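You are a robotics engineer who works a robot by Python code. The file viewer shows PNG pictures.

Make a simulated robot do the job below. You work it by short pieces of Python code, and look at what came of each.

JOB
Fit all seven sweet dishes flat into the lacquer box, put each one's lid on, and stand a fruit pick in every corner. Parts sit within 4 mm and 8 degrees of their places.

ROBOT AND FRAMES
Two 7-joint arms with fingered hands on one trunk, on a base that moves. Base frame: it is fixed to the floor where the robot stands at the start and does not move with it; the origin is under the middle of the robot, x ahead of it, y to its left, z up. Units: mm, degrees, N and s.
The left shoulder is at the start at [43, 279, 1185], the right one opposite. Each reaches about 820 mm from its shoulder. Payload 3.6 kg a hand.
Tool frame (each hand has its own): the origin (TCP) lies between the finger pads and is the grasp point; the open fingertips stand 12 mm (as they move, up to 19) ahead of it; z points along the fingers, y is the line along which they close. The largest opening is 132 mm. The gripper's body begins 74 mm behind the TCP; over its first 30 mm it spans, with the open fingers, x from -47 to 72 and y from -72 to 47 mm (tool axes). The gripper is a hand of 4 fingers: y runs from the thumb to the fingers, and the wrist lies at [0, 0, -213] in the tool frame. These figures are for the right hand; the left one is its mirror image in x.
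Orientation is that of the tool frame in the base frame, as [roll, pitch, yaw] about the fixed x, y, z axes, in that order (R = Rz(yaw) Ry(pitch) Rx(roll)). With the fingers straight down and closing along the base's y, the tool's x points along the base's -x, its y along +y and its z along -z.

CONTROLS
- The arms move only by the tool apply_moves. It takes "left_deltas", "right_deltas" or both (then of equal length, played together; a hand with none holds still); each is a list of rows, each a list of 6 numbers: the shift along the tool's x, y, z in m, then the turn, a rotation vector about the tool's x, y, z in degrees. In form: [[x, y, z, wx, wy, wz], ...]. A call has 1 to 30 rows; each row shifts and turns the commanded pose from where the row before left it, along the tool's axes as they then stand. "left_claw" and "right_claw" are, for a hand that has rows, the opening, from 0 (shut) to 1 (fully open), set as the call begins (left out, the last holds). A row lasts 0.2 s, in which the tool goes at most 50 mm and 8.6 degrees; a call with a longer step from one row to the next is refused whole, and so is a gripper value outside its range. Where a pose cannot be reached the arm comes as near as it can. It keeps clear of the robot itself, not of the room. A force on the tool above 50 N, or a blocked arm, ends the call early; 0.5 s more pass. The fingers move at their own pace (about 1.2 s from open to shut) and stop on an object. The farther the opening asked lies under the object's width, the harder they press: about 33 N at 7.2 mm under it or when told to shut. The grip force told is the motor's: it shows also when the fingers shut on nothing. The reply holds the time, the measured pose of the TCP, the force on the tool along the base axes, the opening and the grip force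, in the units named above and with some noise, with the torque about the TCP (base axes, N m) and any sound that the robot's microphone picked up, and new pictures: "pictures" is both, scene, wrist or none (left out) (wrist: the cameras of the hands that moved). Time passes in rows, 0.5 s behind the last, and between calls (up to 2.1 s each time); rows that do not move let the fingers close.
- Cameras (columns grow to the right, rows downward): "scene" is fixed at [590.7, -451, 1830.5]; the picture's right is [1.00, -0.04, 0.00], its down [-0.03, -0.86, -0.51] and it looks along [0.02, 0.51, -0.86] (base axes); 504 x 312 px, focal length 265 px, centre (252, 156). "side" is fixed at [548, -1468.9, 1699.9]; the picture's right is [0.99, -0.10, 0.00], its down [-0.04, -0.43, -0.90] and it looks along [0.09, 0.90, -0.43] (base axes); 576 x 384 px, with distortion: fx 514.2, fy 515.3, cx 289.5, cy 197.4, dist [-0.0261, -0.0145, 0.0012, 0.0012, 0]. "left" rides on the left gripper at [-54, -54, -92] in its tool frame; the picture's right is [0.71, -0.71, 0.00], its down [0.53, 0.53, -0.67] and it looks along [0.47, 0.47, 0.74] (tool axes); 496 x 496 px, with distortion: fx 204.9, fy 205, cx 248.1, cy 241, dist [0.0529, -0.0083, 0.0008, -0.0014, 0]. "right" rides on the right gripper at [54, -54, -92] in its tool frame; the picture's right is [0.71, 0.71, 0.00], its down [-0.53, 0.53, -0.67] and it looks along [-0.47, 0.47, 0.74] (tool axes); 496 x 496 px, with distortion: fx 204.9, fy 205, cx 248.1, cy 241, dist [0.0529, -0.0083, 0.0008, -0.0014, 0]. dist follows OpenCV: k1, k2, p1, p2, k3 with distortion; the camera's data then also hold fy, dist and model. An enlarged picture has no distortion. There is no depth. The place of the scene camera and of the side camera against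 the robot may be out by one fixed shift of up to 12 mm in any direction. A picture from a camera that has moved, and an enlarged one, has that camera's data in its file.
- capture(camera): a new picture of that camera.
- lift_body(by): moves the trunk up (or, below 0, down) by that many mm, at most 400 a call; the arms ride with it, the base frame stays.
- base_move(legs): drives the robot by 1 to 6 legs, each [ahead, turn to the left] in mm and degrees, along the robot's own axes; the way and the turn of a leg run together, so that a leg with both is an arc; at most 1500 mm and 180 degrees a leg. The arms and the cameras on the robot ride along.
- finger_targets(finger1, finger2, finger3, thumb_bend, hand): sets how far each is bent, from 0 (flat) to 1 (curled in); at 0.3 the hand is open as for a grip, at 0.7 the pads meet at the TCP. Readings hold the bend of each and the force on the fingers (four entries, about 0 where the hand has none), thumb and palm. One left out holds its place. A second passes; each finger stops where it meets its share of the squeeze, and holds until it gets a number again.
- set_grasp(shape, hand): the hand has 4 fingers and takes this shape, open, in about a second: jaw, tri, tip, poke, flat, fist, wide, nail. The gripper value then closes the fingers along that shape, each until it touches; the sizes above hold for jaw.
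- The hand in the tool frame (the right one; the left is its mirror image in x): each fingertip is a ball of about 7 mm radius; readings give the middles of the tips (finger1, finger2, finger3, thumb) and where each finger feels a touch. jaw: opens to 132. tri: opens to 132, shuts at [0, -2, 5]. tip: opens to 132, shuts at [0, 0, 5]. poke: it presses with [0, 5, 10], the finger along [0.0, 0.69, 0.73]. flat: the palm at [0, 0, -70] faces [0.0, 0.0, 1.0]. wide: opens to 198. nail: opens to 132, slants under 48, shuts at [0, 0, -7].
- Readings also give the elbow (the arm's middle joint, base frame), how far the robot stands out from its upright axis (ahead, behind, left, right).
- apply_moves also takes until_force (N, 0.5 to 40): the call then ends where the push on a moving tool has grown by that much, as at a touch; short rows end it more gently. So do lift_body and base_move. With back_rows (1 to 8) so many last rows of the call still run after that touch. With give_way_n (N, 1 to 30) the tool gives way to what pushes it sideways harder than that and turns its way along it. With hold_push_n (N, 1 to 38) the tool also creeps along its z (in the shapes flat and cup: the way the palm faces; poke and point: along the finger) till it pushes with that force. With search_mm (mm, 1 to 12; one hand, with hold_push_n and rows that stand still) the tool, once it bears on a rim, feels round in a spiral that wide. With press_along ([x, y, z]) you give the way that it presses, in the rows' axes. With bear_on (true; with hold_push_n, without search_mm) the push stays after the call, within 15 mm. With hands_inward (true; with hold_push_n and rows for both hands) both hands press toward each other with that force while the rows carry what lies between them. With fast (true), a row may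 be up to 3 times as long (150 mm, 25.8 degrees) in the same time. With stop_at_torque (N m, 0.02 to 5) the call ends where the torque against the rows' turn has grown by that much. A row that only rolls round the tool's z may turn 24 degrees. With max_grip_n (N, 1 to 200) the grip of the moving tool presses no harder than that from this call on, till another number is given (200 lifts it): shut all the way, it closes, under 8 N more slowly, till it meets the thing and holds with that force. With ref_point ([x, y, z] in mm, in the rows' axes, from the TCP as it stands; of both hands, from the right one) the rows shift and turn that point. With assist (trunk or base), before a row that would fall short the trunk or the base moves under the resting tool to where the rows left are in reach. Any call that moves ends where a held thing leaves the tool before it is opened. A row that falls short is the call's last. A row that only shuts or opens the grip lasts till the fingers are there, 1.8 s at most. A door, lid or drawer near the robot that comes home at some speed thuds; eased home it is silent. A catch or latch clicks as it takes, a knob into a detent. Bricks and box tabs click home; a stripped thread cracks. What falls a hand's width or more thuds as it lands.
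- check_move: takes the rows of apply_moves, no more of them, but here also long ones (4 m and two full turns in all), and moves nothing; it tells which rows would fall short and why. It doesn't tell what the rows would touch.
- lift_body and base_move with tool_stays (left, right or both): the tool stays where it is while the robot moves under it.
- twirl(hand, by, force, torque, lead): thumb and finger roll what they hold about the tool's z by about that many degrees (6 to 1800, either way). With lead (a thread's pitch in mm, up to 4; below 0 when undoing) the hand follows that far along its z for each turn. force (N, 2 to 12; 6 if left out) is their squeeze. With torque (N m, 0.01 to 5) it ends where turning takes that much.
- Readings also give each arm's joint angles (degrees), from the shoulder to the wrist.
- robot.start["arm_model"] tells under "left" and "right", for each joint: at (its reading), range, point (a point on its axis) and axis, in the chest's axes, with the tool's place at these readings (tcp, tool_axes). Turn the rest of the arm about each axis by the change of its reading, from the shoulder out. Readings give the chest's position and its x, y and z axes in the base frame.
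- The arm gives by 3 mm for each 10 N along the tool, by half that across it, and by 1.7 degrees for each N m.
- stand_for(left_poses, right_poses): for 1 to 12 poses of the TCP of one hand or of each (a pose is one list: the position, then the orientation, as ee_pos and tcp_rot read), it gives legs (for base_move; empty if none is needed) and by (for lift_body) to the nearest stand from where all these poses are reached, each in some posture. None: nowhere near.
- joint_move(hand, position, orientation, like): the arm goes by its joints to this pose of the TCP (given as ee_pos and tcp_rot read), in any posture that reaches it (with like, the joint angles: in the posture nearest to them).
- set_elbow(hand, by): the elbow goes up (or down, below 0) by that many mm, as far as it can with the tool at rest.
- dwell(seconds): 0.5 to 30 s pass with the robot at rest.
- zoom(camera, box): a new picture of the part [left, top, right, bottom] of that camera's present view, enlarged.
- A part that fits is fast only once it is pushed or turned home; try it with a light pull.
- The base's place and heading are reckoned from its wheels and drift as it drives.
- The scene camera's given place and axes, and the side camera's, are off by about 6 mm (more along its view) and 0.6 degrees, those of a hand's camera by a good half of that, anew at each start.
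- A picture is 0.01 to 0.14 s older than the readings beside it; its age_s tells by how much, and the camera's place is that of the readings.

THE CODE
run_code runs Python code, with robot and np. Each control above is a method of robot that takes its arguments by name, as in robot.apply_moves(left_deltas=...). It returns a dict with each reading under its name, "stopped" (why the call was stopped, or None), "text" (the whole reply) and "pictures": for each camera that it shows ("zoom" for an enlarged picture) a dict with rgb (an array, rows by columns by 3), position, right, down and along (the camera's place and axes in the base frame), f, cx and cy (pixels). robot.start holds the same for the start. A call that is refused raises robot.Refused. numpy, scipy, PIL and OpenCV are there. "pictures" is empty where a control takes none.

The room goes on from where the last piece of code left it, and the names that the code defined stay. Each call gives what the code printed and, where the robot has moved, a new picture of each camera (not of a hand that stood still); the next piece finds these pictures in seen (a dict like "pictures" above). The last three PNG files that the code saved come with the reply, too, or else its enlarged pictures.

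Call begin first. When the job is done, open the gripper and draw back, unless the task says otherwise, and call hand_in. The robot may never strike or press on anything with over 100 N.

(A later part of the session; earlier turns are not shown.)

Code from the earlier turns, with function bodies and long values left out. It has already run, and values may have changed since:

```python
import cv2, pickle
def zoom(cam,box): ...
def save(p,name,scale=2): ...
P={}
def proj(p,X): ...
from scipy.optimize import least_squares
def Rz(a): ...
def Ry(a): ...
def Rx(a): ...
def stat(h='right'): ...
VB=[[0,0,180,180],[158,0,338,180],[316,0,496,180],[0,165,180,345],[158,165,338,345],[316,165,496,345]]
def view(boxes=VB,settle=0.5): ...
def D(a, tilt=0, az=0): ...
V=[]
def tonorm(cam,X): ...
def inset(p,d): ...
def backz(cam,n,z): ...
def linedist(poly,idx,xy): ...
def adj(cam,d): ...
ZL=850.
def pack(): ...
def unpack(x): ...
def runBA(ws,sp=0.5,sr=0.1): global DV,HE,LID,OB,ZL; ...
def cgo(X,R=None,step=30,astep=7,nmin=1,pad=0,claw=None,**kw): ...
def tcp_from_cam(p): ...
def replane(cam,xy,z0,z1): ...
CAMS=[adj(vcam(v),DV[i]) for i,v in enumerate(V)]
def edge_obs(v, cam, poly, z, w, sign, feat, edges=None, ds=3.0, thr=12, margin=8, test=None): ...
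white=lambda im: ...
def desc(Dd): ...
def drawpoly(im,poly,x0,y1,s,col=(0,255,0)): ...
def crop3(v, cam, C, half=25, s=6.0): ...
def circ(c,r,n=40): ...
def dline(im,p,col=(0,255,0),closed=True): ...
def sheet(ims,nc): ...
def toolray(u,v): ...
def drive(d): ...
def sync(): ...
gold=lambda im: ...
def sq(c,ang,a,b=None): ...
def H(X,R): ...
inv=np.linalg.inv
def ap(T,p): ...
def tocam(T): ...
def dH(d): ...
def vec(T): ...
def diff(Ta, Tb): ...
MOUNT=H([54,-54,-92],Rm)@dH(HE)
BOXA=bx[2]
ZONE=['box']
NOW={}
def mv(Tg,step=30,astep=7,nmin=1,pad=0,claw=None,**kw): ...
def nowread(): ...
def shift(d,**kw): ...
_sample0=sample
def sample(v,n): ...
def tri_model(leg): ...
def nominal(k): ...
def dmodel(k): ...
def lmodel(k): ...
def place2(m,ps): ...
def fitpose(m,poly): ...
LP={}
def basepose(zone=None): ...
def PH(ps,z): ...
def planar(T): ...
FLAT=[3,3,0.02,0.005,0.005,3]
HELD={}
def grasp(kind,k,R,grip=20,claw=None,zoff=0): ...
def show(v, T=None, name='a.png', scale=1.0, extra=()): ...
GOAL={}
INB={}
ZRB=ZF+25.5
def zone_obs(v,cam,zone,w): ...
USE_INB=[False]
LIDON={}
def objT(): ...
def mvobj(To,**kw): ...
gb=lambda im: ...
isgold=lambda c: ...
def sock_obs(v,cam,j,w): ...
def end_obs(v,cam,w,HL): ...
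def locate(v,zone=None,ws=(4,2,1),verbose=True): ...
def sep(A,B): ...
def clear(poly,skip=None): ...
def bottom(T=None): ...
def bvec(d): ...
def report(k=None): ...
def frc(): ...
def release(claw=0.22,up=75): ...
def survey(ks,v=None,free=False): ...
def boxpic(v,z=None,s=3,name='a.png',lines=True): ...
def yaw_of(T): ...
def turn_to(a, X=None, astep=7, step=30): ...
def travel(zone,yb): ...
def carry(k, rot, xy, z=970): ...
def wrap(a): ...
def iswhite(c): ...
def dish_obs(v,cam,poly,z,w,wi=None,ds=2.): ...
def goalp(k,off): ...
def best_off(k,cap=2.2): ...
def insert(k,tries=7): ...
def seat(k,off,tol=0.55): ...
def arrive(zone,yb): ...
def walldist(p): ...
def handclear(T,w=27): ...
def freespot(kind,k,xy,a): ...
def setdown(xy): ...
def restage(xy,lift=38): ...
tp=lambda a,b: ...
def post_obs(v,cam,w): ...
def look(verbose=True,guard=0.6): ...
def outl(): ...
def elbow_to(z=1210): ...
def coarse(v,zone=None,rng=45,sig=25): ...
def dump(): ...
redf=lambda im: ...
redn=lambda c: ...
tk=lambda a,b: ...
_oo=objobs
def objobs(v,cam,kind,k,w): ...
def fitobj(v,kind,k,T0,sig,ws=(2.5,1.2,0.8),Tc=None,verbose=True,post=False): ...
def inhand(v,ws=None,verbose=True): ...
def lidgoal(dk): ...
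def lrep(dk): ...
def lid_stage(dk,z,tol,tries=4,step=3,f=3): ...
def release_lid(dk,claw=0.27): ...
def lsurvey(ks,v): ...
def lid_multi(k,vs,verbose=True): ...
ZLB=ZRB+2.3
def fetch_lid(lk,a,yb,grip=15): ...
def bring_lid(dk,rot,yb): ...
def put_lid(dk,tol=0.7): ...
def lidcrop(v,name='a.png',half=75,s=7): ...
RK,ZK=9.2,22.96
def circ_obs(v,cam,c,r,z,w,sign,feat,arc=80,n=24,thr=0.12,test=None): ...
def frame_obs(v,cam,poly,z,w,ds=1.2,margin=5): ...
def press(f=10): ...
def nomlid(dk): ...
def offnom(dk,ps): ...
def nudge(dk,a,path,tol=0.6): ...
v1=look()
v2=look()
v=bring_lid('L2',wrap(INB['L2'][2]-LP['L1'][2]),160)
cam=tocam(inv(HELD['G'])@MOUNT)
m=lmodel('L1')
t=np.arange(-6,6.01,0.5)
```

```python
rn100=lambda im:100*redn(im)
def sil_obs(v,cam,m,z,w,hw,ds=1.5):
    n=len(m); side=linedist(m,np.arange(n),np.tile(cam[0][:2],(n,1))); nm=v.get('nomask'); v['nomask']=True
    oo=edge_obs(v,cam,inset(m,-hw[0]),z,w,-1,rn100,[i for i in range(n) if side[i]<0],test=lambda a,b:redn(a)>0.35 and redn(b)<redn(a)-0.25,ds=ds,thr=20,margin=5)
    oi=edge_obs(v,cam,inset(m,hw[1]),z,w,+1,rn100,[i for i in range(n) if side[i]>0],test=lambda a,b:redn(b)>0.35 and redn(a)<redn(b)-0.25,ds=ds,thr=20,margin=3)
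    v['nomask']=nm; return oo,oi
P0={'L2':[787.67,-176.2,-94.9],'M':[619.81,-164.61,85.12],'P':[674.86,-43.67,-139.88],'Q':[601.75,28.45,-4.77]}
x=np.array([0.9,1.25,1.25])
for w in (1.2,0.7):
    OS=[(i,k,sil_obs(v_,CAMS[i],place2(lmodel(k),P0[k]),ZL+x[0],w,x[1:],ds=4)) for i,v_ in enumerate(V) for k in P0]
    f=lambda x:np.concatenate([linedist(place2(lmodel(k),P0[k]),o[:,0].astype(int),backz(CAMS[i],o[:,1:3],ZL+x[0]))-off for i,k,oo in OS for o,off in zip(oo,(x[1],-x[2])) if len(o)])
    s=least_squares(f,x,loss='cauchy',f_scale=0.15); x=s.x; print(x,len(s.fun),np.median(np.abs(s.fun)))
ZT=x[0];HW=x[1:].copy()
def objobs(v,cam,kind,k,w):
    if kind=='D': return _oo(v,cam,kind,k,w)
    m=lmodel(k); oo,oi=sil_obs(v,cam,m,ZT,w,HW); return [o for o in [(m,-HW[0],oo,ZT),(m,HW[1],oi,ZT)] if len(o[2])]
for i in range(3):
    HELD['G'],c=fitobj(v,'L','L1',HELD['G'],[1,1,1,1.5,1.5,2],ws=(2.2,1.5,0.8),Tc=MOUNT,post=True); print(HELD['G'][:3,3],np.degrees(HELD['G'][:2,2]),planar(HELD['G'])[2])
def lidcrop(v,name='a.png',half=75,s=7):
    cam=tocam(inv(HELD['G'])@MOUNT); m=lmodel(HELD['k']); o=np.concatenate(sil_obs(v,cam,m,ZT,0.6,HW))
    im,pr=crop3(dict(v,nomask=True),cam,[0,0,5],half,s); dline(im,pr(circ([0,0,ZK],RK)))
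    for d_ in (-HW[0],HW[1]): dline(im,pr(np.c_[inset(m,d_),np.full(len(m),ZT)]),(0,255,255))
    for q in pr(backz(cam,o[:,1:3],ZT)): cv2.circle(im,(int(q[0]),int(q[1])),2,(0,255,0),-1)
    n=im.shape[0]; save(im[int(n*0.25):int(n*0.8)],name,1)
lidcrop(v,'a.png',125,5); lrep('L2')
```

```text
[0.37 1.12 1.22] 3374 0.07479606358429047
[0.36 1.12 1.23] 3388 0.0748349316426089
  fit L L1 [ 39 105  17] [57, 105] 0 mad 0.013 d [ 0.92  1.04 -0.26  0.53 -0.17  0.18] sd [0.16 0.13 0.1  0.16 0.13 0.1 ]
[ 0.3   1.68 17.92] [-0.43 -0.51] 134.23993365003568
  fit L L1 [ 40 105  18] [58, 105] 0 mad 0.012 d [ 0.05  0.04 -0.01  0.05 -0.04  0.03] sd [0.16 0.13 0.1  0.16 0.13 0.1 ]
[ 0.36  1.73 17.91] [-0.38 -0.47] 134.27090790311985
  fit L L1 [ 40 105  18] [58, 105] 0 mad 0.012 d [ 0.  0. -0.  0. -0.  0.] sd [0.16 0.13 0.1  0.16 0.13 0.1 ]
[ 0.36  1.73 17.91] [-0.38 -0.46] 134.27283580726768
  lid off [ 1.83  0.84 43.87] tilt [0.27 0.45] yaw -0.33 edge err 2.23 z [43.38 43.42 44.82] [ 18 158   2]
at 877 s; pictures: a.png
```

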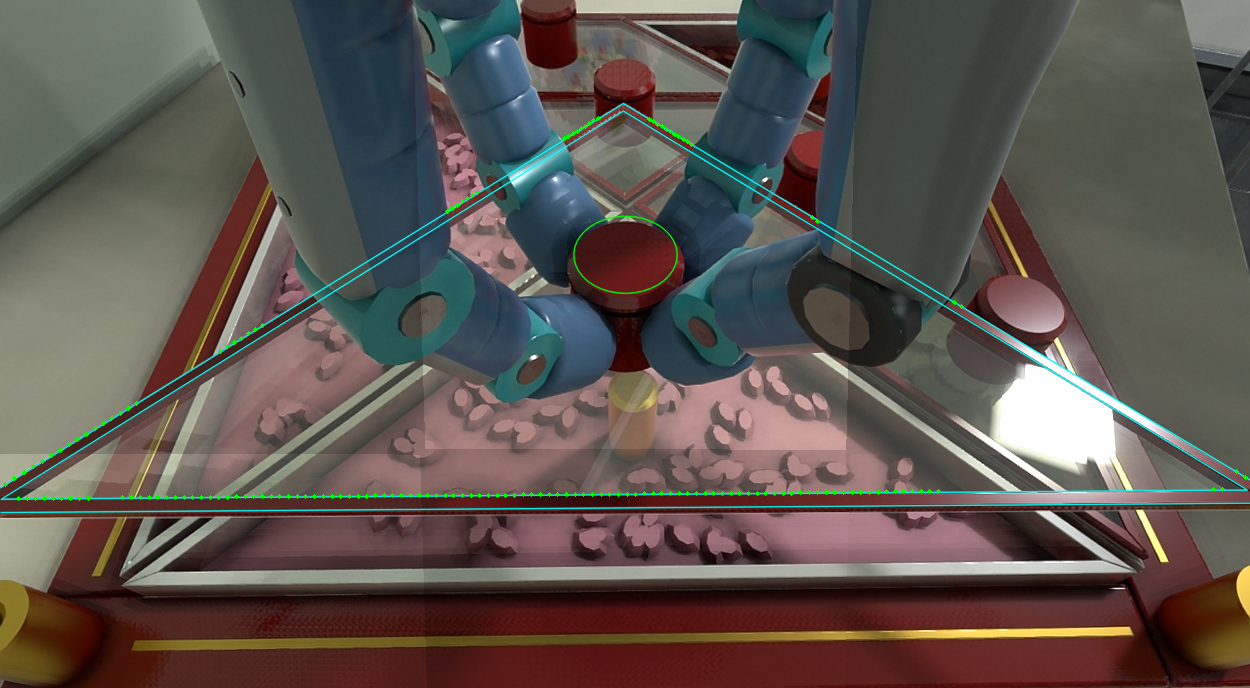

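```python
def inhand(v,ws=None,verbose=True):
    box=ZONE[0]=='box'
    sig=[0.3,0.3,0.25,0.4,0.4,1.0] if box else [0.7,0.7,0.7,1.5,1.5,3]; ws=ws or ((1.5,0.8) if box else (2.5,1.5,0.8))
    G,c=fitobj(v,HELD['kind'],HELD['k'],HELD['G'],sig,ws,Tc=MOUNT,verbose=verbose,post=HELD['k'][0] not in 'LM')
    HELD['G']=G; HELD['cnt']=c
    if verbose: print('  in hand',G[:3,3],'axis',np.degrees(G[:2,2]),'yaw %.2f'%planar(G)[2])
    return G
def lid_multi(k,vs,verbose=True):
    m=lmodel(k); x=np.r_[LIDON[k][:2],ZLB,0,0,LIDON[k][2],0.]
    def To(x): return H(x[:3],Rx(x[3])@Ry(x[4])@Rz(x[5]))
    for w in (1.5,1.0,0.7):
        O=[sil_obs(v,tocam(inv(To(x))@v['Tc']),m,ZT,w,HW) for v in vs]
        def res(x_):
            e=np.concatenate([linedist(m,o[:,0].astype(int),backz(tocam(inv(To(x_))@v['Tc']),o[:,1:3],ZT))+off+x_[6] for v,oo in zip(vs,O) for o,off in zip(oo,(-HW[0],HW[1])) if len(o)])
            return np.r_[np.sign(e)*0.2*np.sqrt(np.log1p((e/0.2)**2))/0.3,x_[6]/0.1,x_[3:5]/3,(x_[2]-ZLB)/5]
        s=least_squares(res,x);x=s.x
    P3=ap(To(x),np.c_[m,np.zeros(len(m))]); LIDON[k]=planar(To(x)); cnt=np.bincount(np.concatenate([o[:,0] for oo in O for o in oo]).astype(int),minlength=len(m))
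    if verbose: print('  lid',k,cnt,'off nominal',offnom(k,LIDON[k]),'z %.2f'%(x[2]-ZRB),'corner z',P3[:,2]-ZRB,'inset %.2f'%x[6],'sd z %.2f'%np.sqrt(inv(s.jac.T@s.jac)[2,2]))
    return x
INB['L2'][:2]+=0  # aim at the dish itself
if put_lid('L2',tol=0.8):
    v1=look(); turn_to(-30,[740,540,950]); v2=look(); lid_multi('L2',[v1,v2]); boxpic(v2,s=2,lines=False)
```

```text
lid off [-0.13 -0.32 29.59] tilt [ 0.06 -0.18] yaw 0.15 edge err 0.61 z [29.58 29.96 29.23] [ 32 105  26]
    F [-0.35  0.   -0.63]
  lid off [-0.61 -0.21  9.22] tilt [ 0.05 -0.29] yaw 0.17 edge err 0.79 z [9.26 9.76 8.64] [ 29 106  23]
    F [-0.18  0.14 -0.5 ]
STOPPED: stopped in row 10 (right hand): the force on the tool changed by as much as was asked; the commanded pose now lies on the row's line, as far along as the tool got
  lid off [-0.66  0.12  2.53] tilt [-0.02  0.01] yaw 0.09 edge err 0.79 z [2.55 2.49 2.55] [ 59 105  22]
    F [-0.29  0.14  0.02]
["right joints allow a turn about the tool's z of: [30.0, -310.0]"] [ 0.31 -0.58  6.  ] [ 1.2 -0.3  0.5]
  lid off [-0.76  0.14  2.35] tilt [-0.08 -0.19] yaw 0.16 edge err 1.02 z [2.52 2.58 1.96] [ 59 106  22]
 loc 262 mad 0.043 sd [0.19 0.07 0.05]
 loc 260 mad 0.046 sd [0.11 0.12 0.07]
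  lid L2 [130 213 113] off nominal [-0.15  1.36  0.  ] z 2.40 corner z [2.52 2.32 2.35] inset -0.01 sd z 0.09
at 897 s; pictures: scene, right, side, a.png
```

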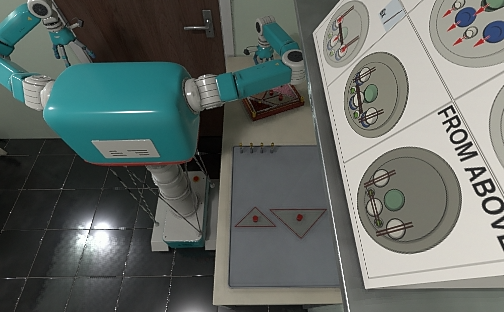

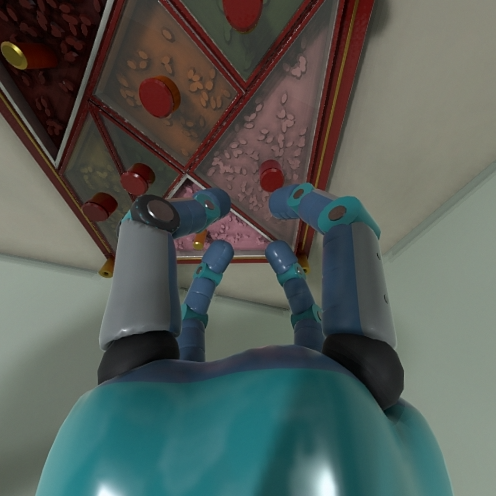

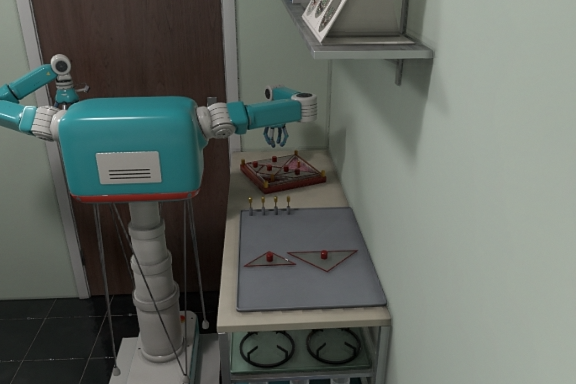

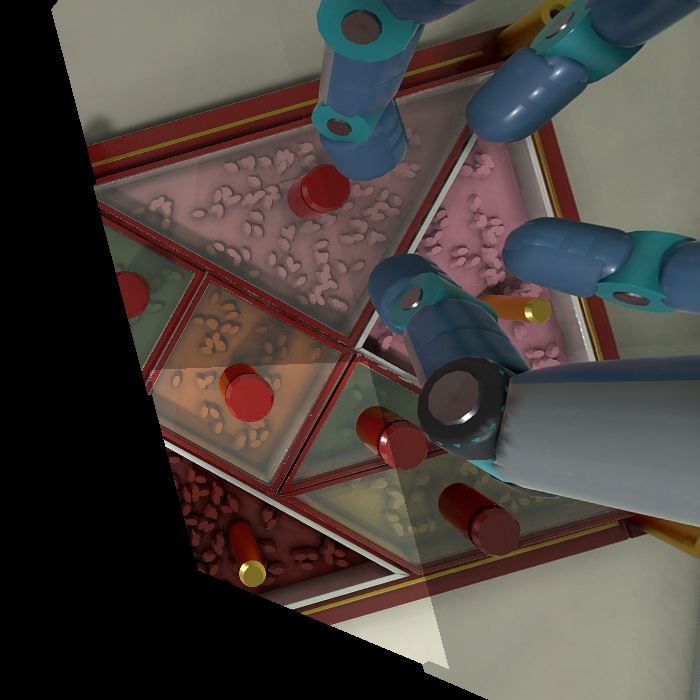

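```python
v=fetch_lid('L2',-140,-530,grip=20); lidcrop(v,'b.png',125,3.2)
rot=wrap(INB['L1'][2]-LP['L2'][2])+360; print(rot)
v=bring_lid('L1',rot,150); lidcrop(v,'c.png',125,3.6)
```

```text
elbow 1200.1 -> [859.5, 163.2, 1200.1]
 drove -695 turn 0.2
 coarse (481.6882729912649, -1.0, 0, -11)
 loc tray 161 [] 0 mad 0.025 d [ 0.76  0.72 -0.68 -0.26] sd [0.24 0.33 0.2  0.02] TCP [ 662.57 -197.04 1000.07]
 base [ 173.1  -539.33   86.88] gap 51 dh 1.8
 loc 153 mad 0.045 sd [0.21 0.21 0.16]
right pos [800.3, -281.1, 922.4] rot [-179.9, 0.4, 32.6] F [-0.1, 0.0, 0.2] T [-0.02, 0.0, -0.03] w 35.6 gf 0.0 q [38.3, 92.9, -48.2, 86.0, 97.0, -77.7, 140.3] base [144.4, -559.6, 79.4]
  lid moved [ 0.05 -0.07  0.01] [ 67 114  41]
 loc tray 104 [] 0 mad 0.067 d [ 0.59  0.84  0.36 -0.26] sd [0.32 0.17 0.13 0.05] TCP [ 787.9  -174.88  872.21]
  fit L L2 [ 60 102  22] [83, 102] 0 mad 0.034 d [-0.4   0.02  0.01 -0.   -0.   -0.13] sd [0.06 0.03 0.02 0.   0.   0.03]
 loc tray 117 [] 0 mad 0.075 d [-0.23 -2.18  0.39  0.03] sd [0.24 0.11 0.12 0.05] TCP [ 787.55 -177.07  849.96]
  fit L L2 [ 63 105  55] [125, 105] 0 mad 0.061 d [ 0.18  0.01 -0.02  0.   -0.    0.03] sd [0.06 0.03 0.02 0.   0.   0.03]
  centring error [-0.05  0.84  0.31  0.21  0.04  0.18]
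right pos [800.2, -281.9, 849.9] rot [179.8, 0.1, 32.5] F [-0.4, -0.6, 0.0] T [-0.04, 0.03, -0.05] w 13.6 gf 14.0 q [34.0, 86.7, -50.6, 82.6, 92.2, -70.7, 140.4] base [144.4, -559.6, 79.4]
  fingers [12.4, 14.2, 13.5, 0.0, 14.3, 0.1] [[15.1, 0.1, 4.5], [0.5, 14.1, 5.4], [-12.8, 0.6, 5.0], [0.0, -13.3, 5.4]]
  fit L L2 [ 60 105  62] [122, 105] 0 mad 0.017 d [ 0.36  1.33  0.05  0.4   0.39 -0.18] sd [0.13 0.11 0.06 0.11 0.11 0.08]
  in hand [ 0.9   0.6  18.73] axis [-0.5   0.59] yaw 134.63
[-0.25  0.07 -0.89] [ 0.98 -0.76 11.96  0.56  0.01  0.04]
290.9962315665818
  fit L L2 [ 53 140  61] [121, 140] 0 mad 0.023 d [ 0.37  0.15  0.    0.44 -0.29  0.15] sd [0.13 0.13 0.05 0.1  0.12 0.07]
  in hand [ 1.32  0.79 18.73] axis [-0.17  1.06] yaw 134.83
right pos [700.7, -310.3, 983.5] rot [179.3, 0.8, -36.2] F [-0.6, 0.2, -1.0] T [0.02, -0.05, 0.01] w 13.5 gf 13.6 q [32.3, 103.5, -36.3, 111.0, 102.2, -79.5, -133.1] base [144.4, -559.6, 79.4]
 drove 690 turn -1.4
 coarse (503.2622096792078, -0.5, 14, -9)
 loc box 163 [] 0 mad 0.032 d [-0.55 -0.33 -0.3  -0.05] sd [0.2  0.21 0.08 0.03] TCP [755.64 461.06 983.59]
 base [220.33 151.77  85.22] gap 63 dh 0.1
  fit L L2 [ 49 137  55] [106, 137] 0 mad 0.023 d [-0.09 -0.19 -0.09  0.74  0.06 -0.13] sd [0.11 0.11 0.05 0.09 0.09 0.06]
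  in hand [ 1.23  0.61 18.65] axis [-0.23  1.8 ] yaw 134.71
 loc 272 mad 0.086 sd [0.09 0.25 0.05]
  fit L L2 [ 42 140  51] [93, 140] 0 mad 0.027 d [-0.05 -0.04  0.01 -0.05  0.03 -0.03] sd [0.11 0.11 0.06 0.09 0.1  0.06]
  in hand [ 1.19  0.69 18.74] axis [-0.46  0.94] yaw 134.74
  lid off [-0.44 -0.52 44.6 ] tilt [-0.57  0.05] yaw -0.15 edge err 0.93 z [44.86 45.51 43.44] [ 42 140  51]
right pos [927.0, 394.8, 917.9] rot [178.6, 0.3, -36.6] F [0.2, 0.3, -1.2] T [-0.04, 0.01, 0.01] w 13.6 gf 13.8 q [34.7, 88.6, -40.5, 87.1, 92.9, -82.3, -148.3] base [278.5, 118.9, 78.0]
at 940 s; pictures: scene, right, left, side, b.png, a.png, c.png
```

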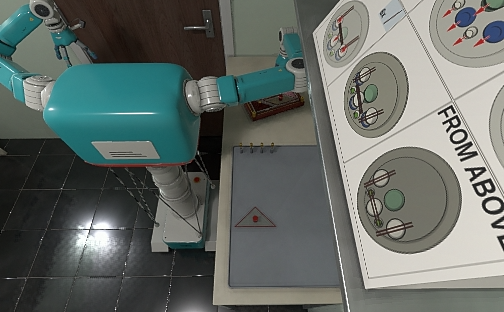

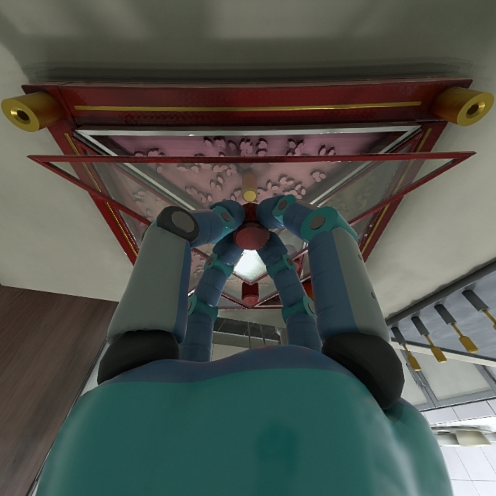

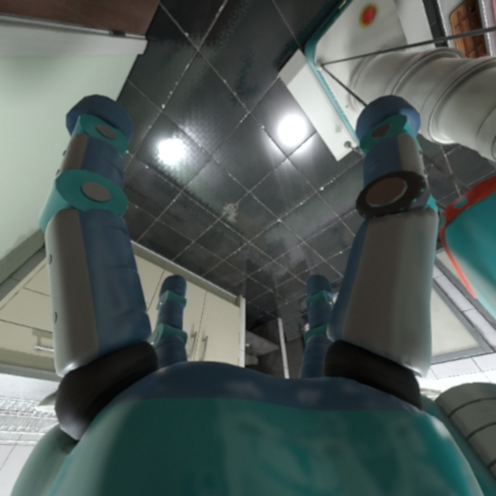

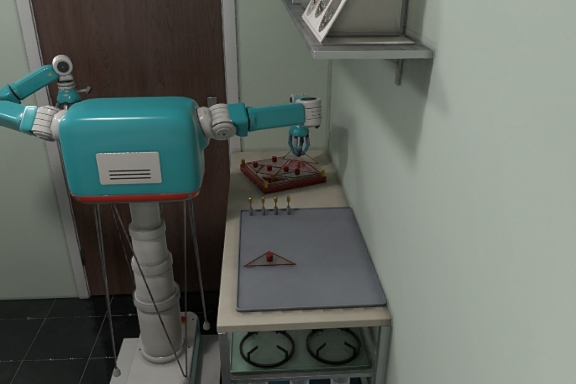

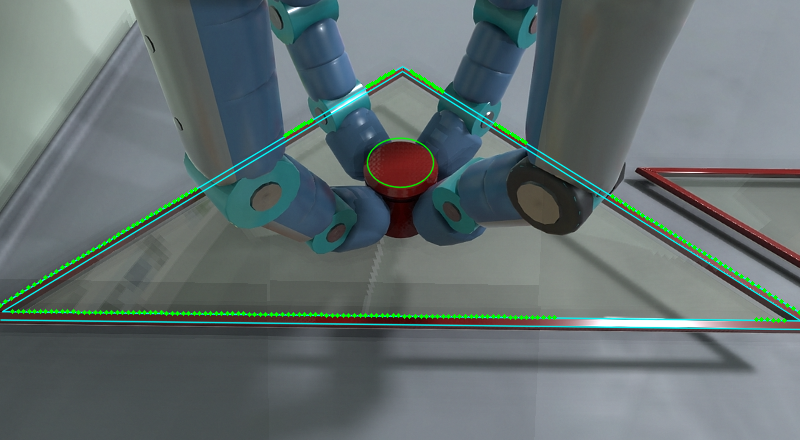

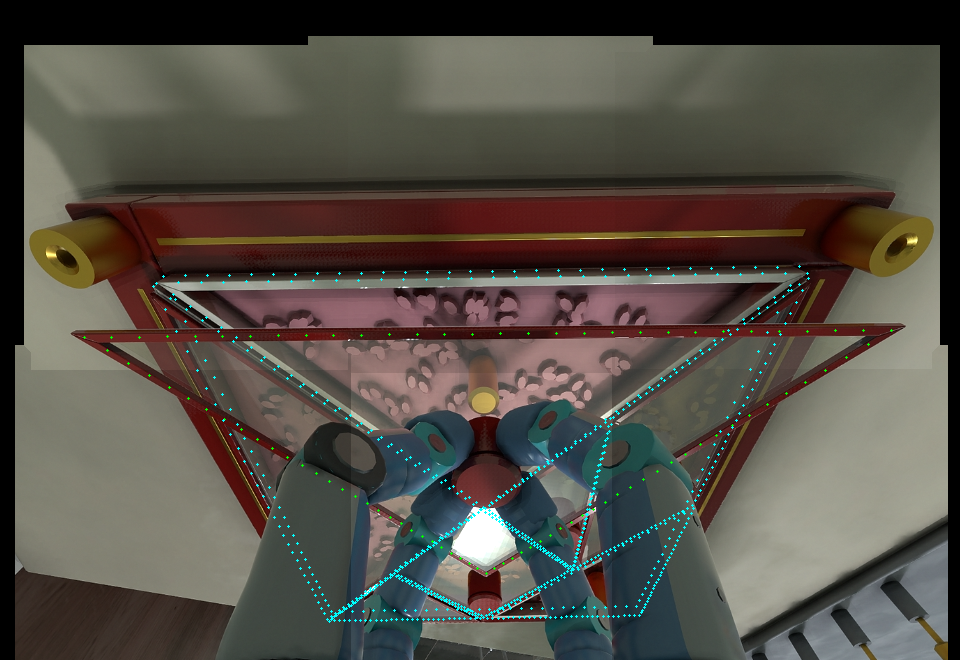

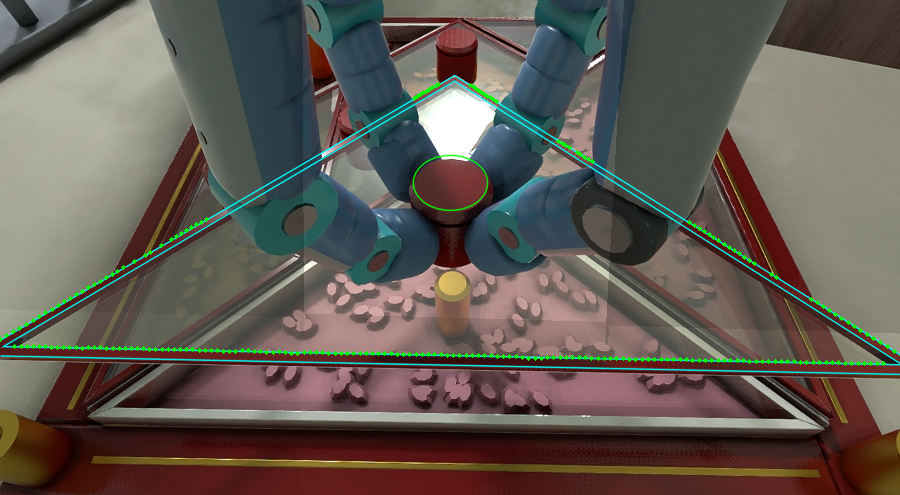

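```python
ok=put_lid('L1',tol=0.8)
if ok:
    v1=look(); turn_to(60,[820,480,950]); v2=look(); lid_multi('L1',[v1,v2]); boxpic(v2,s=1.6,lines=False,name='d.png')
    USE_INB[0]=False; survey(['M'],v2); USE_INB[0]=True
```

```text
lid off [ 0.16 -0.43 28.56] tilt [-0.13 -0.01] yaw 0.35 edge err 0.73 z [28.59 28.78 28.31] [ 43 140  44]
    F [ 0.    0.16 -0.71]
  lid off [ 0.35 -0.5   9.07] tilt [0.12 0.07] yaw -0.19 edge err 0.89 z [9.11 8.8  9.31] [ 45 140  49]
    F [ 0.06  0.05 -0.33]
  lid off [-0.29  0.22  9.03] tilt [-0.08  0.18] yaw -0.53 edge err 1.24 z [9.28 8.96 8.84] [ 43 139  54]
    F [ 0.35 -0.13 -0.41]
  lid off [-0.32 -0.19  9.15] tilt [0.08 0.05] yaw 0.16 edge err 0.68 z [9.18 8.96 9.31] [ 43 140  49]
    F [ 0.09  0.04 -0.57]
STOPPED: stopped in row 11 (right hand): the force on the tool changed by as much as was asked; the commanded pose now lies on the row's line, as far along as the tool got
  lid off [0.47 1.18 2.77] tilt [ 0.1  -0.17] yaw 0.15 edge err 1.53 z [2.52 2.8  3.  ] [ 37 140  55]
    F [-0.21  0.5   1.97]
["right joints allow a turn about the tool's z of: [320.0, -20.0]"] [0.2  0.03 5.8 ] [ 0.1  0.  -0.4]
  lid off [0.47 1.2  2.78] tilt [ 0.12 -0.15] yaw 0.14 edge err 1.53 z [2.55 2.76 3.03] [ 36 140  54]
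 loc 224 mad 0.029 sd [0.1  0.24 0.05]
 loc 182 mad 0.050 sd [0.24 0.14 0.11]
  lid L1 [130 218 100] off nominal [1.12 0.84 0.11] z 2.39 corner z [2.42 2.5  2.25] inset -0.11 sd z 0.10
   M [39 94 44] off [-0.71 -0.93  0.02] rot [0. 0. 0.] {'w0': 0.11, 'w3': 0.33, 'P': 2.53, 'S2': 3.92, 'S1': 3.69, 'Q': 2.98}
at 963 s; pictures: scene, right, side, d.png
```

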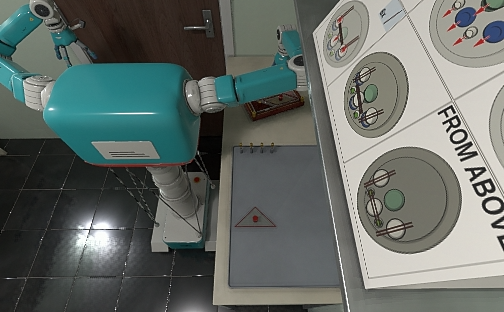

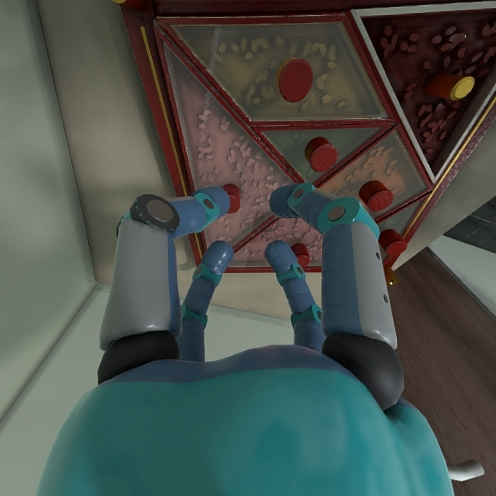

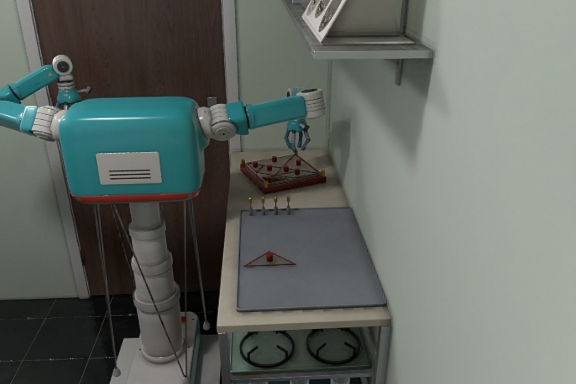

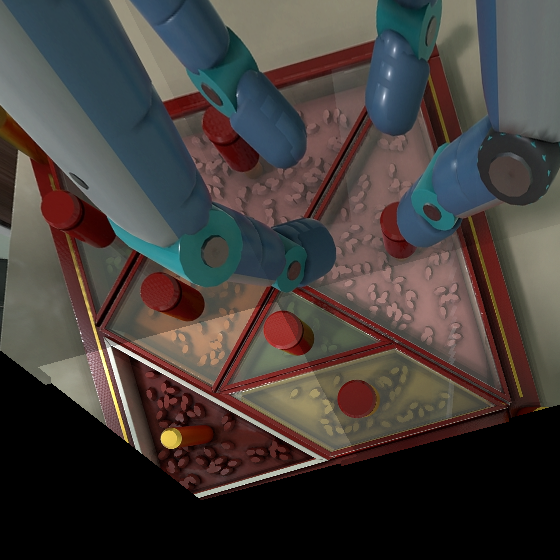

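```python
def fetch_lid(lk,a,yb,grip=15):
    turn_to(float(np.clip(a,-60,60)),[720,NOW['T'][1,3],1000]); elbow_to()
    p,_,_=basepose(); turn_to(float(np.clip(a,-60,60)),[690,p[1]+330,1000])
    v=arrive('tray',yb); assert v['n']>60 and v['mad']<0.2
    turn_to(a,[*LP[lk][:2],925]); v=look(guard=0.9); stat()
    To,c=fitobj(v,'L',lk,PH(LP[lk],ZL),FLAT,verbose=False); print('  lid moved',planar(To)-LP[lk],c); assert c.sum()>40
    r=grasp('L',lk,D(a),grip=grip); assert r is not None and 10<r['right_grip_width']<24
    shift([0,0,12],step=4); v=view(); inhand(v); inhand(v,verbose=False); print(frc(),diff(objT(),PH(LP[lk],ZL))); return v
v=fetch_lid('M',-95,-490,grip=18); lidcrop(v,'b.png',90,4)
rot=wrap(INB['M'][2]-LP['M'][2]); print(rot)
v=bring_lid('M',rot,50); lidcrop(v,'c.png',90,5)
```

```text
elbow 1222.3 -> [874.7, 97.3, 1222.3]
 drove -642 turn 0.5
 coarse (254.91192696185462, -1.0, 9, -6)
 loc tray 76 [] 0 mad 0.018 d [ 0.63  0.28 -0.06 -0.34] sd [0.38 0.38 0.28 0.06] TCP [ 630.53 -139.95 1001.83]
 base [ 174.05 -475.31   85.81] gap 55 dh 0.7
 loc 70 mad 0.020 sd [0.29 0.27 0.23]
right pos [644.7, -253.2, 923.7] rot [-179.9, 0.0, 77.0] F [0.2, -0.4, 0.3] T [-0.03, 0.0, 0.02] w 35.4 gf 0.1 q [35.0, 94.0, -43.4, 122.9, 89.1, -77.2, 131.3] base [160.1, -498.0, 77.8]
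  lid moved [0.07 0.01 0.01] [ 66 100  42]
 loc tray 56 [] 0 mad 0.018 d [-0.98  0.6  -0.17  0.11] sd [0.24 0.21 0.21 0.07] TCP [ 619.54 -165.1   871.57]
  fit L M [66 50 32] [82, 66] 0 mad 0.031 d [ 0.09  0.03 -0.    0.    0.   -0.01] sd [0.05 0.04 0.02 0.   0.   0.05]
 loc tray 53 [] 0 mad 0.026 d [ 0.65 -0.11 -0.58 -0.08] sd [0.23 0.19 0.2  0.08] TCP [ 620.1  -164.32  849.99]
  fit L M [66 60 18] [78, 66] 0 mad 0.029 d [ 0.05  0.08 -0.01  0.    0.    0.02] sd [0.06 0.04 0.02 0.   0.   0.04]
  centring error [-0.15 -0.17  0.28  0.08 -0.12  0.15]
right pos [646.1, -251.9, 850.6] rot [-179.9, 0.0, 77.0] F [-0.4, -0.3, -0.3] T [-0.02, 0.01, 0.02] w 13.4 gf 13.0 q [29.9, 86.6, -48.1, 118.9, 78.6, -72.2, 132.1] base [160.1, -498.0, 77.8]
  fingers [11.6, 13.2, 11.0, 0.0, 12.9, 0.0] [[12.5, -0.2, 5.6], [0.5, 16.2, 5.0], [-14.6, -0.6, 5.3], [0.3, -12.0, 5.0]]
  fit L M [66 27 29] [58, 66] 0 mad 0.022 d [-0.52  1.82 -0.34  0.62 -0.88 -1.93] sd [0.07 0.2  0.2  0.19 0.52 0.15]
  in hand [-0.68  1.73 18.39] axis [0.79 0.49] yaw -2.22
[ 0.18 -0.04 -0.37] [ 2.08 -0.56 12.19 -1.23  0.83  1.84]
155.97547366747511
  fit L M [66 41 34] [75, 66] 0 mad 0.013 d [-0.16  0.13  0.1  -0.22  0.02 -0.79] sd [0.07 0.19 0.2  0.16 0.49 0.14]
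  in hand [-0.81  2.02 18.63] axis [1.2  0.34] yaw -2.90
right pos [718.2, -255.8, 982.3] rot [179.4, -1.2, -127.0] F [0.0, -0.4, 0.1] T [0.0, 0.0, 0.06] w 12.8 gf 14.9 q [35.4, 102.5, -39.4, 110.7, 101.8, -80.2, -43.0] base [160.1, -498.0, 77.8]
 drove 527 turn -0.3
 coarse (384.66950641697264, -0.5, 9, -4)
 loc box 208 [0, 1] 3 mad 0.026 d [-0.2   0.06  0.78 -0.05] sd [0.32 0.17 0.13 0.02] TCP [738.69 356.66 983.31]
 base [210.14  43.33  85.72] gap 64 dh 0.6
  fit L M [66 30  9] [46, 66] 0 mad 0.018 d [ 0.32  0.04 -0.17 -0.88 -0.29  0.77] sd [0.13 0.13 0.16 0.21 0.32 0.15]
  in hand [-0.49  2.06 18.45] axis [ 1.49 -0.51] yaw -2.11
 loc 146 mad 0.027 sd [0.26 0.21 0.15]
  fit L M [66 29  2] [33, 66] 0 mad 0.016 d [ 0.08  0.01 -0.1   0.02  0.01  0.01] sd [0.17 0.14 0.21 0.23 0.32 0.16]
  in hand [-0.41  2.08 18.23] axis [ 1.47 -0.36] yaw -2.51
  lid off [ 0.63  0.52 44.06] tilt [-0.08  0.1 ] yaw 0.61 edge err 1.57 z [44.17 43.94 44.08] [66 29  2]
right pos [798.2, 286.9, 916.1] rot [-179.6, -1.7, -128.6] F [1.2, 0.9, -0.1] T [0.0, 0.01, 0.0] w 12.4 gf 14.6 q [37.0, 88.5, -43.4, 108.8, 89.8, -81.6, -33.8] base [261.4, 13.6, 77.9]
at 1001 s; pictures: scene, right, left, side, b.png, a.png, c.png
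```

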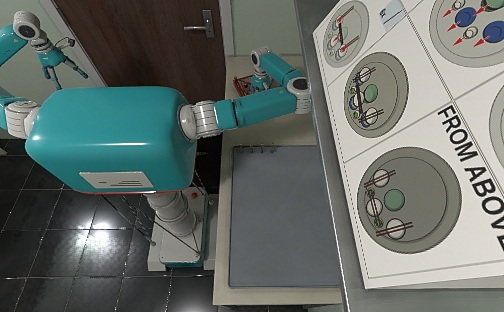

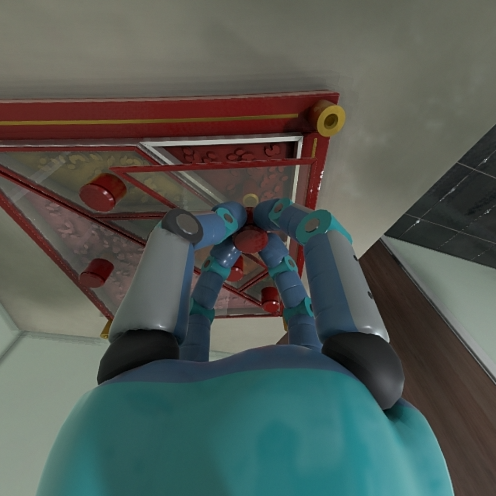

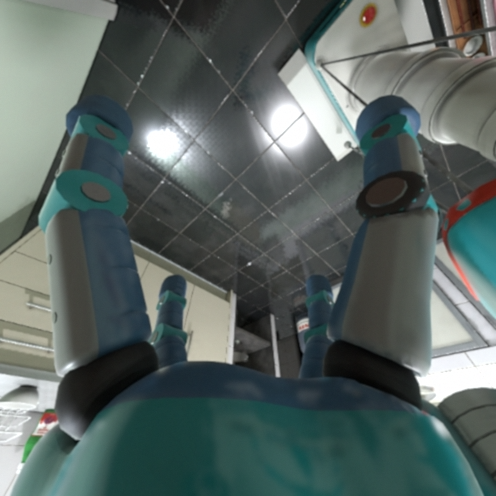

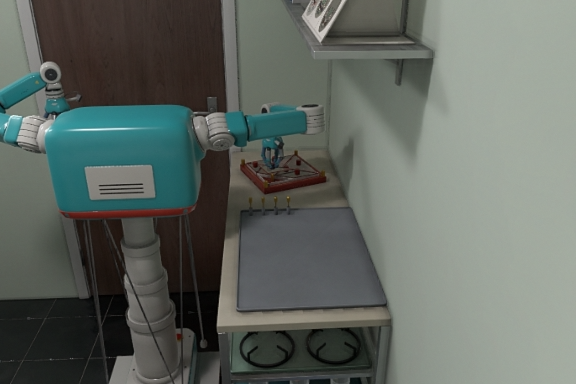

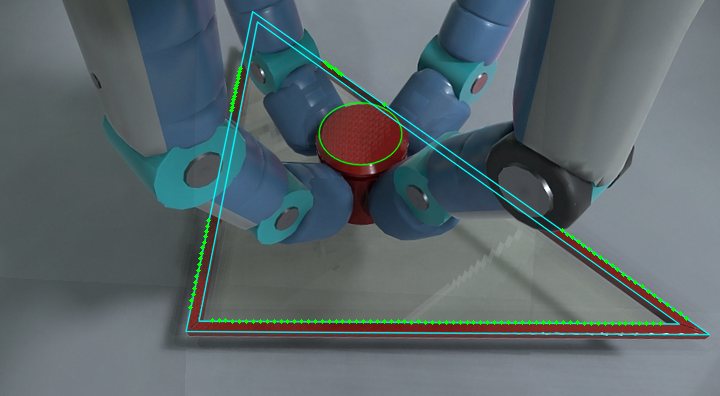

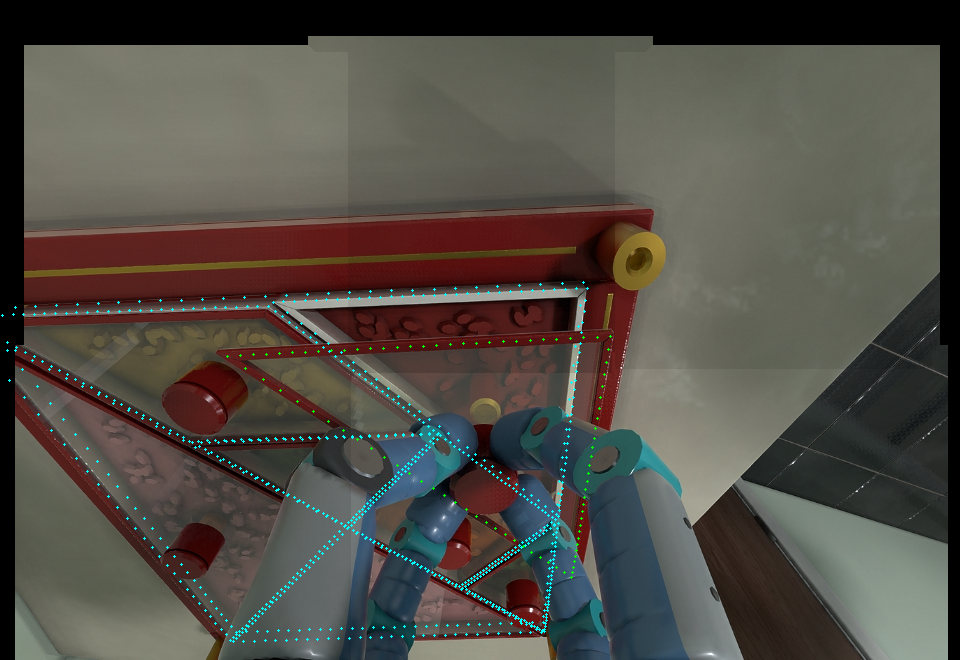

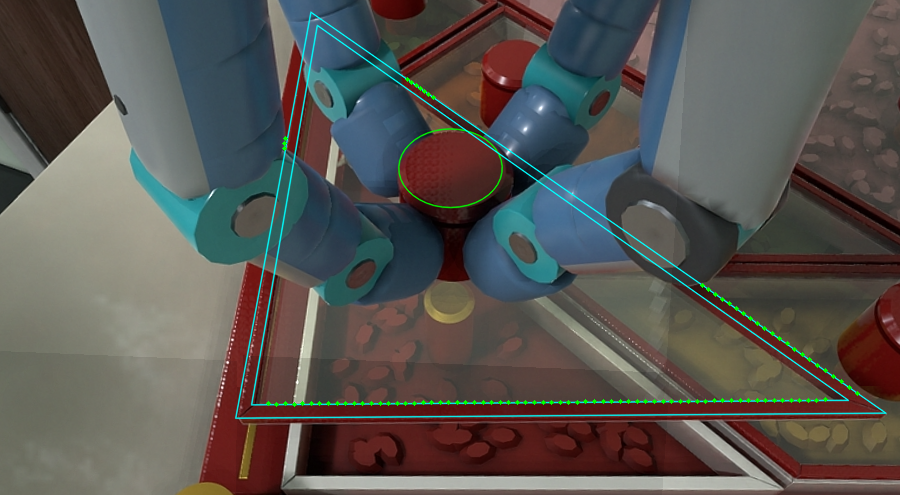

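```python
import inspect
ok=put_lid('M',tol=0.8); print(ok)
v1=look(); show(v1,extra=outl())
```

```text
lid off [-1.17 -0.56 29.32] tilt [-0.21 -0.46] yaw -0.39 edge err 1.59 z [29.29 30.01 28.67] [66 29  3]
    F [ 0.13 -0.1  -0.06]
  lid off [ 0.46  0.84 28.1 ] tilt [0.15 0.26] yaw 0.26 edge err 1.31 z [28.1  27.71 28.51] [66 30 29]
    F [ 0.19 -0.1  -0.09]
  lid off [-0.57  0.1  29.69] tilt [0.22 0.43] yaw 0.28 edge err 0.88 z [29.7  29.04 30.32] [66 31  0]
    F [ 0.29 -0.11  0.11]
  lid off [ 0.06 -0.02  8.75] tilt [-0.02 -0.05] yaw -0.11 edge err 0.19 z [8.75 8.82 8.68] [66  1  1]
    F [-0.25 -0.12 -0.38]
STOPPED: stopped in row 9 (right hand): the force on the tool changed by as much as was asked; the commanded pose now lies on the row's line, as far along as the tool got
  lid off [0.35 0.15 2.92] tilt [-0.08 -0.27] yaw 0.06 edge err 0.41 z [2.86 3.32 2.57] [66 38  2]
    F [0.07 0.64 1.62]
["right joints allow a turn about the tool's z of: [200.0, -140.0]"] [-0.46  0.42  5.85] [ 0.1  0.4 -0.9]
  lid off [1.45 0.13 4.27] tilt [ 0.14 -0.45] yaw 0.00 edge err 1.44 z [3.97 4.87 3.98] [66 38  0]
True
 loc 136 mad 0.014 sd [0.33 0.24 0.53]
at 1021 s; pictures: scene, right, side, a.png
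```

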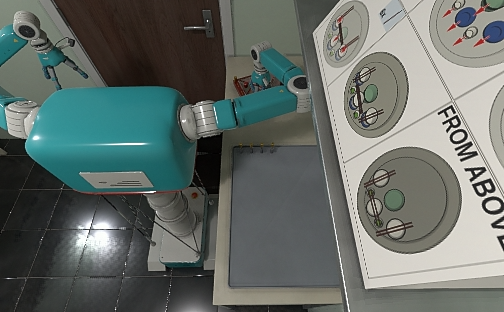

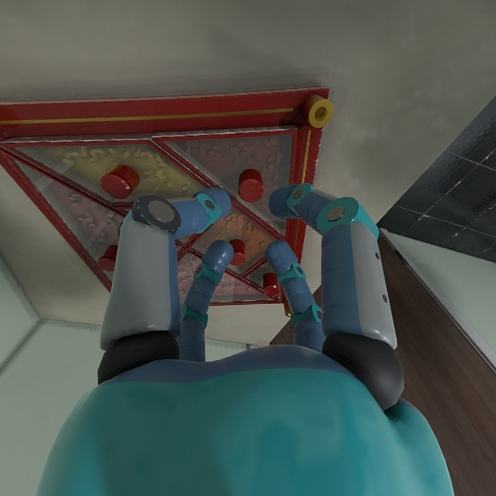

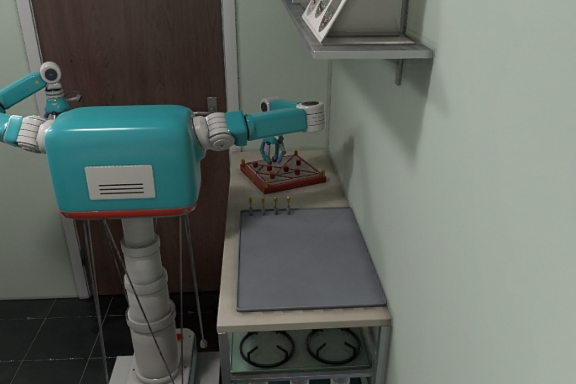

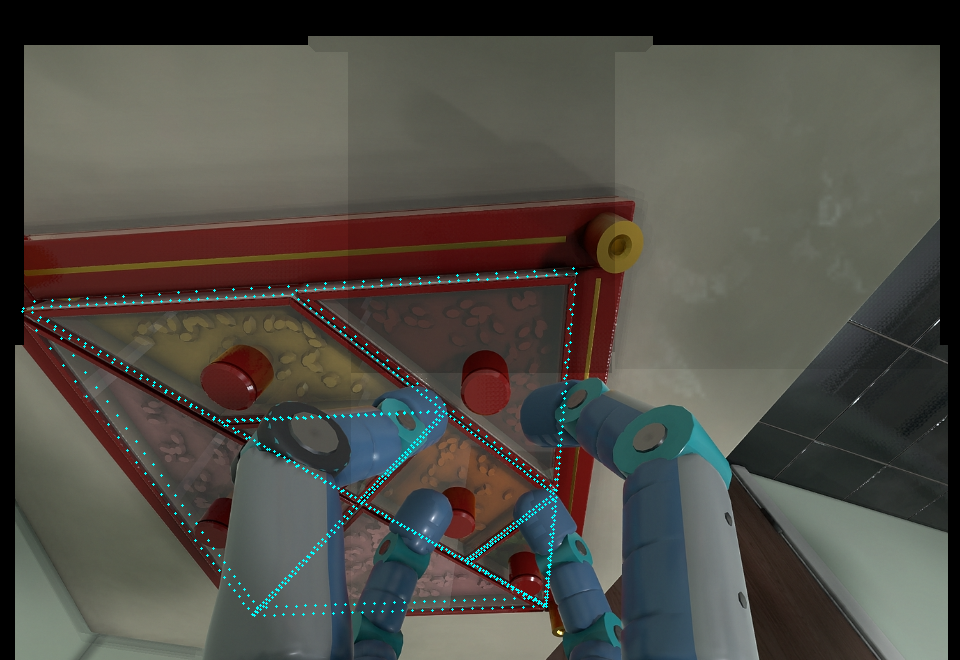

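```python
print(yaw_of(NOW['T']), NOW['T'][:3,3])
turn_to(-30); v2=look(); 
turn_to(-120); v3=look(); 
x=lid_multi('M',[v1,v2,v3]); show(v2,extra=outl())
```

```text
58.163772692550985 [705.38 386.32 938.26]
 loc 162 mad 0.033 sd [0.1  0.18 0.31]
 loc 120 mad 0.023 sd [0.25 0.27 0.24]
  lid M [ 70 193  67] off nominal [-0.14 -0.62  0.06] z 2.52 corner z [2.39 3.13 2.02] inset -0.00 sd z 0.13
at 1028 s; pictures: scene, right, side, a.png
```

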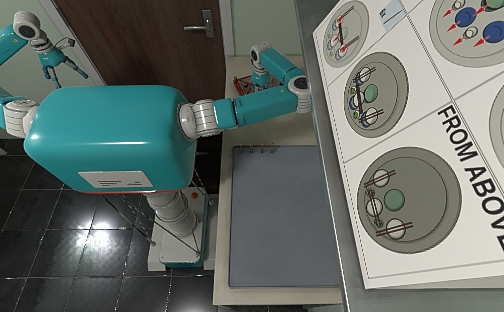

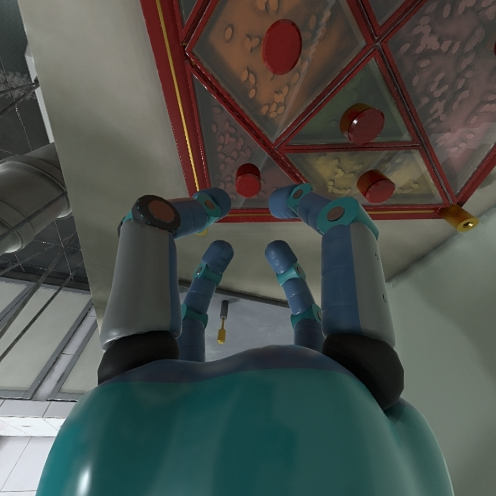

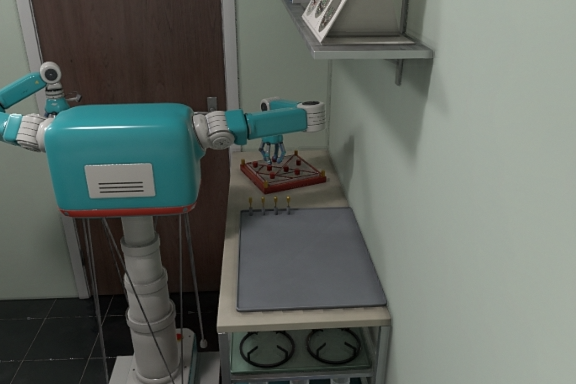

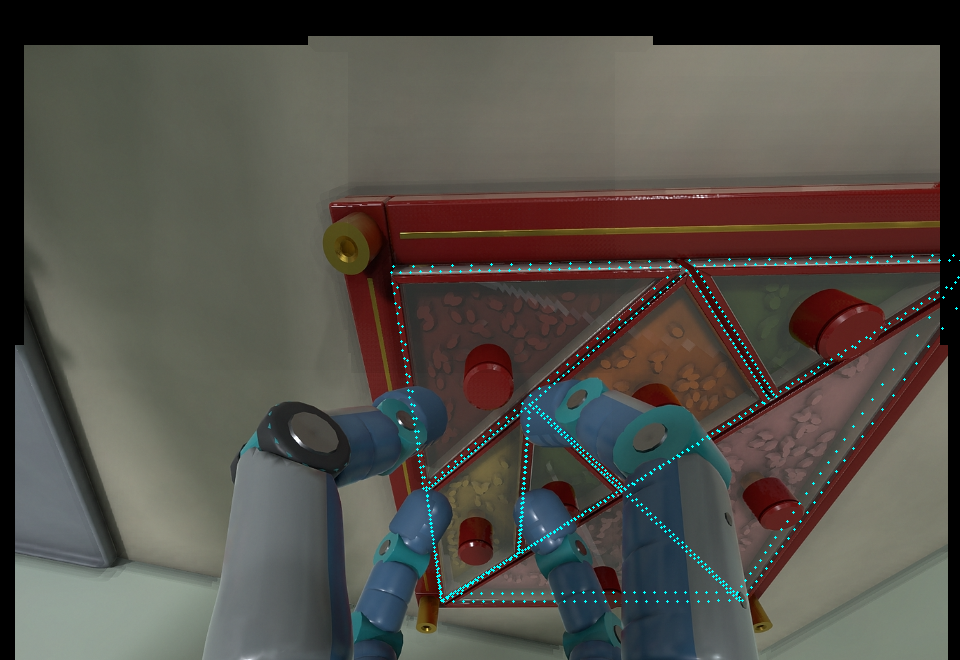

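```python
print(VB, MOUNT)
for cam,key in (('side','sd'),('scene','sc')):
    print(cam,[proj(P[key],np.array([x,y,870.])) for x,y in ((589,147),(724,136))])
```

```text
[[0, 0, 180, 180], [158, 0, 338, 180], [316, 0, 496, 180], [0, 165, 180, 345], [158, 165, 338, 345], [316, 165, 496, 345]] [[  0.7   -0.53  -0.47  55.28]
 [  0.71   0.53   0.47 -55.39]
 [  0.    -0.67   0.75 -92.47]
 [  0.     0.     0.     1.  ]]
side [array([[253.67, 210.96]]), array([[292.08, 210.56]])]
scene [array([[245.91, 150.86]]), array([[277.68, 151.96]])]
at 1028 s; pictures: none, as the robot has not moved
```

```python
z1=zoom('side',[235,180,305,227]); z2=zoom('scene',[225,130,290,170]); save(z1['rgb'],'a.png',2); save(z2['rgb'],'b.png',2)
```

```text
at 1028 s; pictures: a.png, b.png
```

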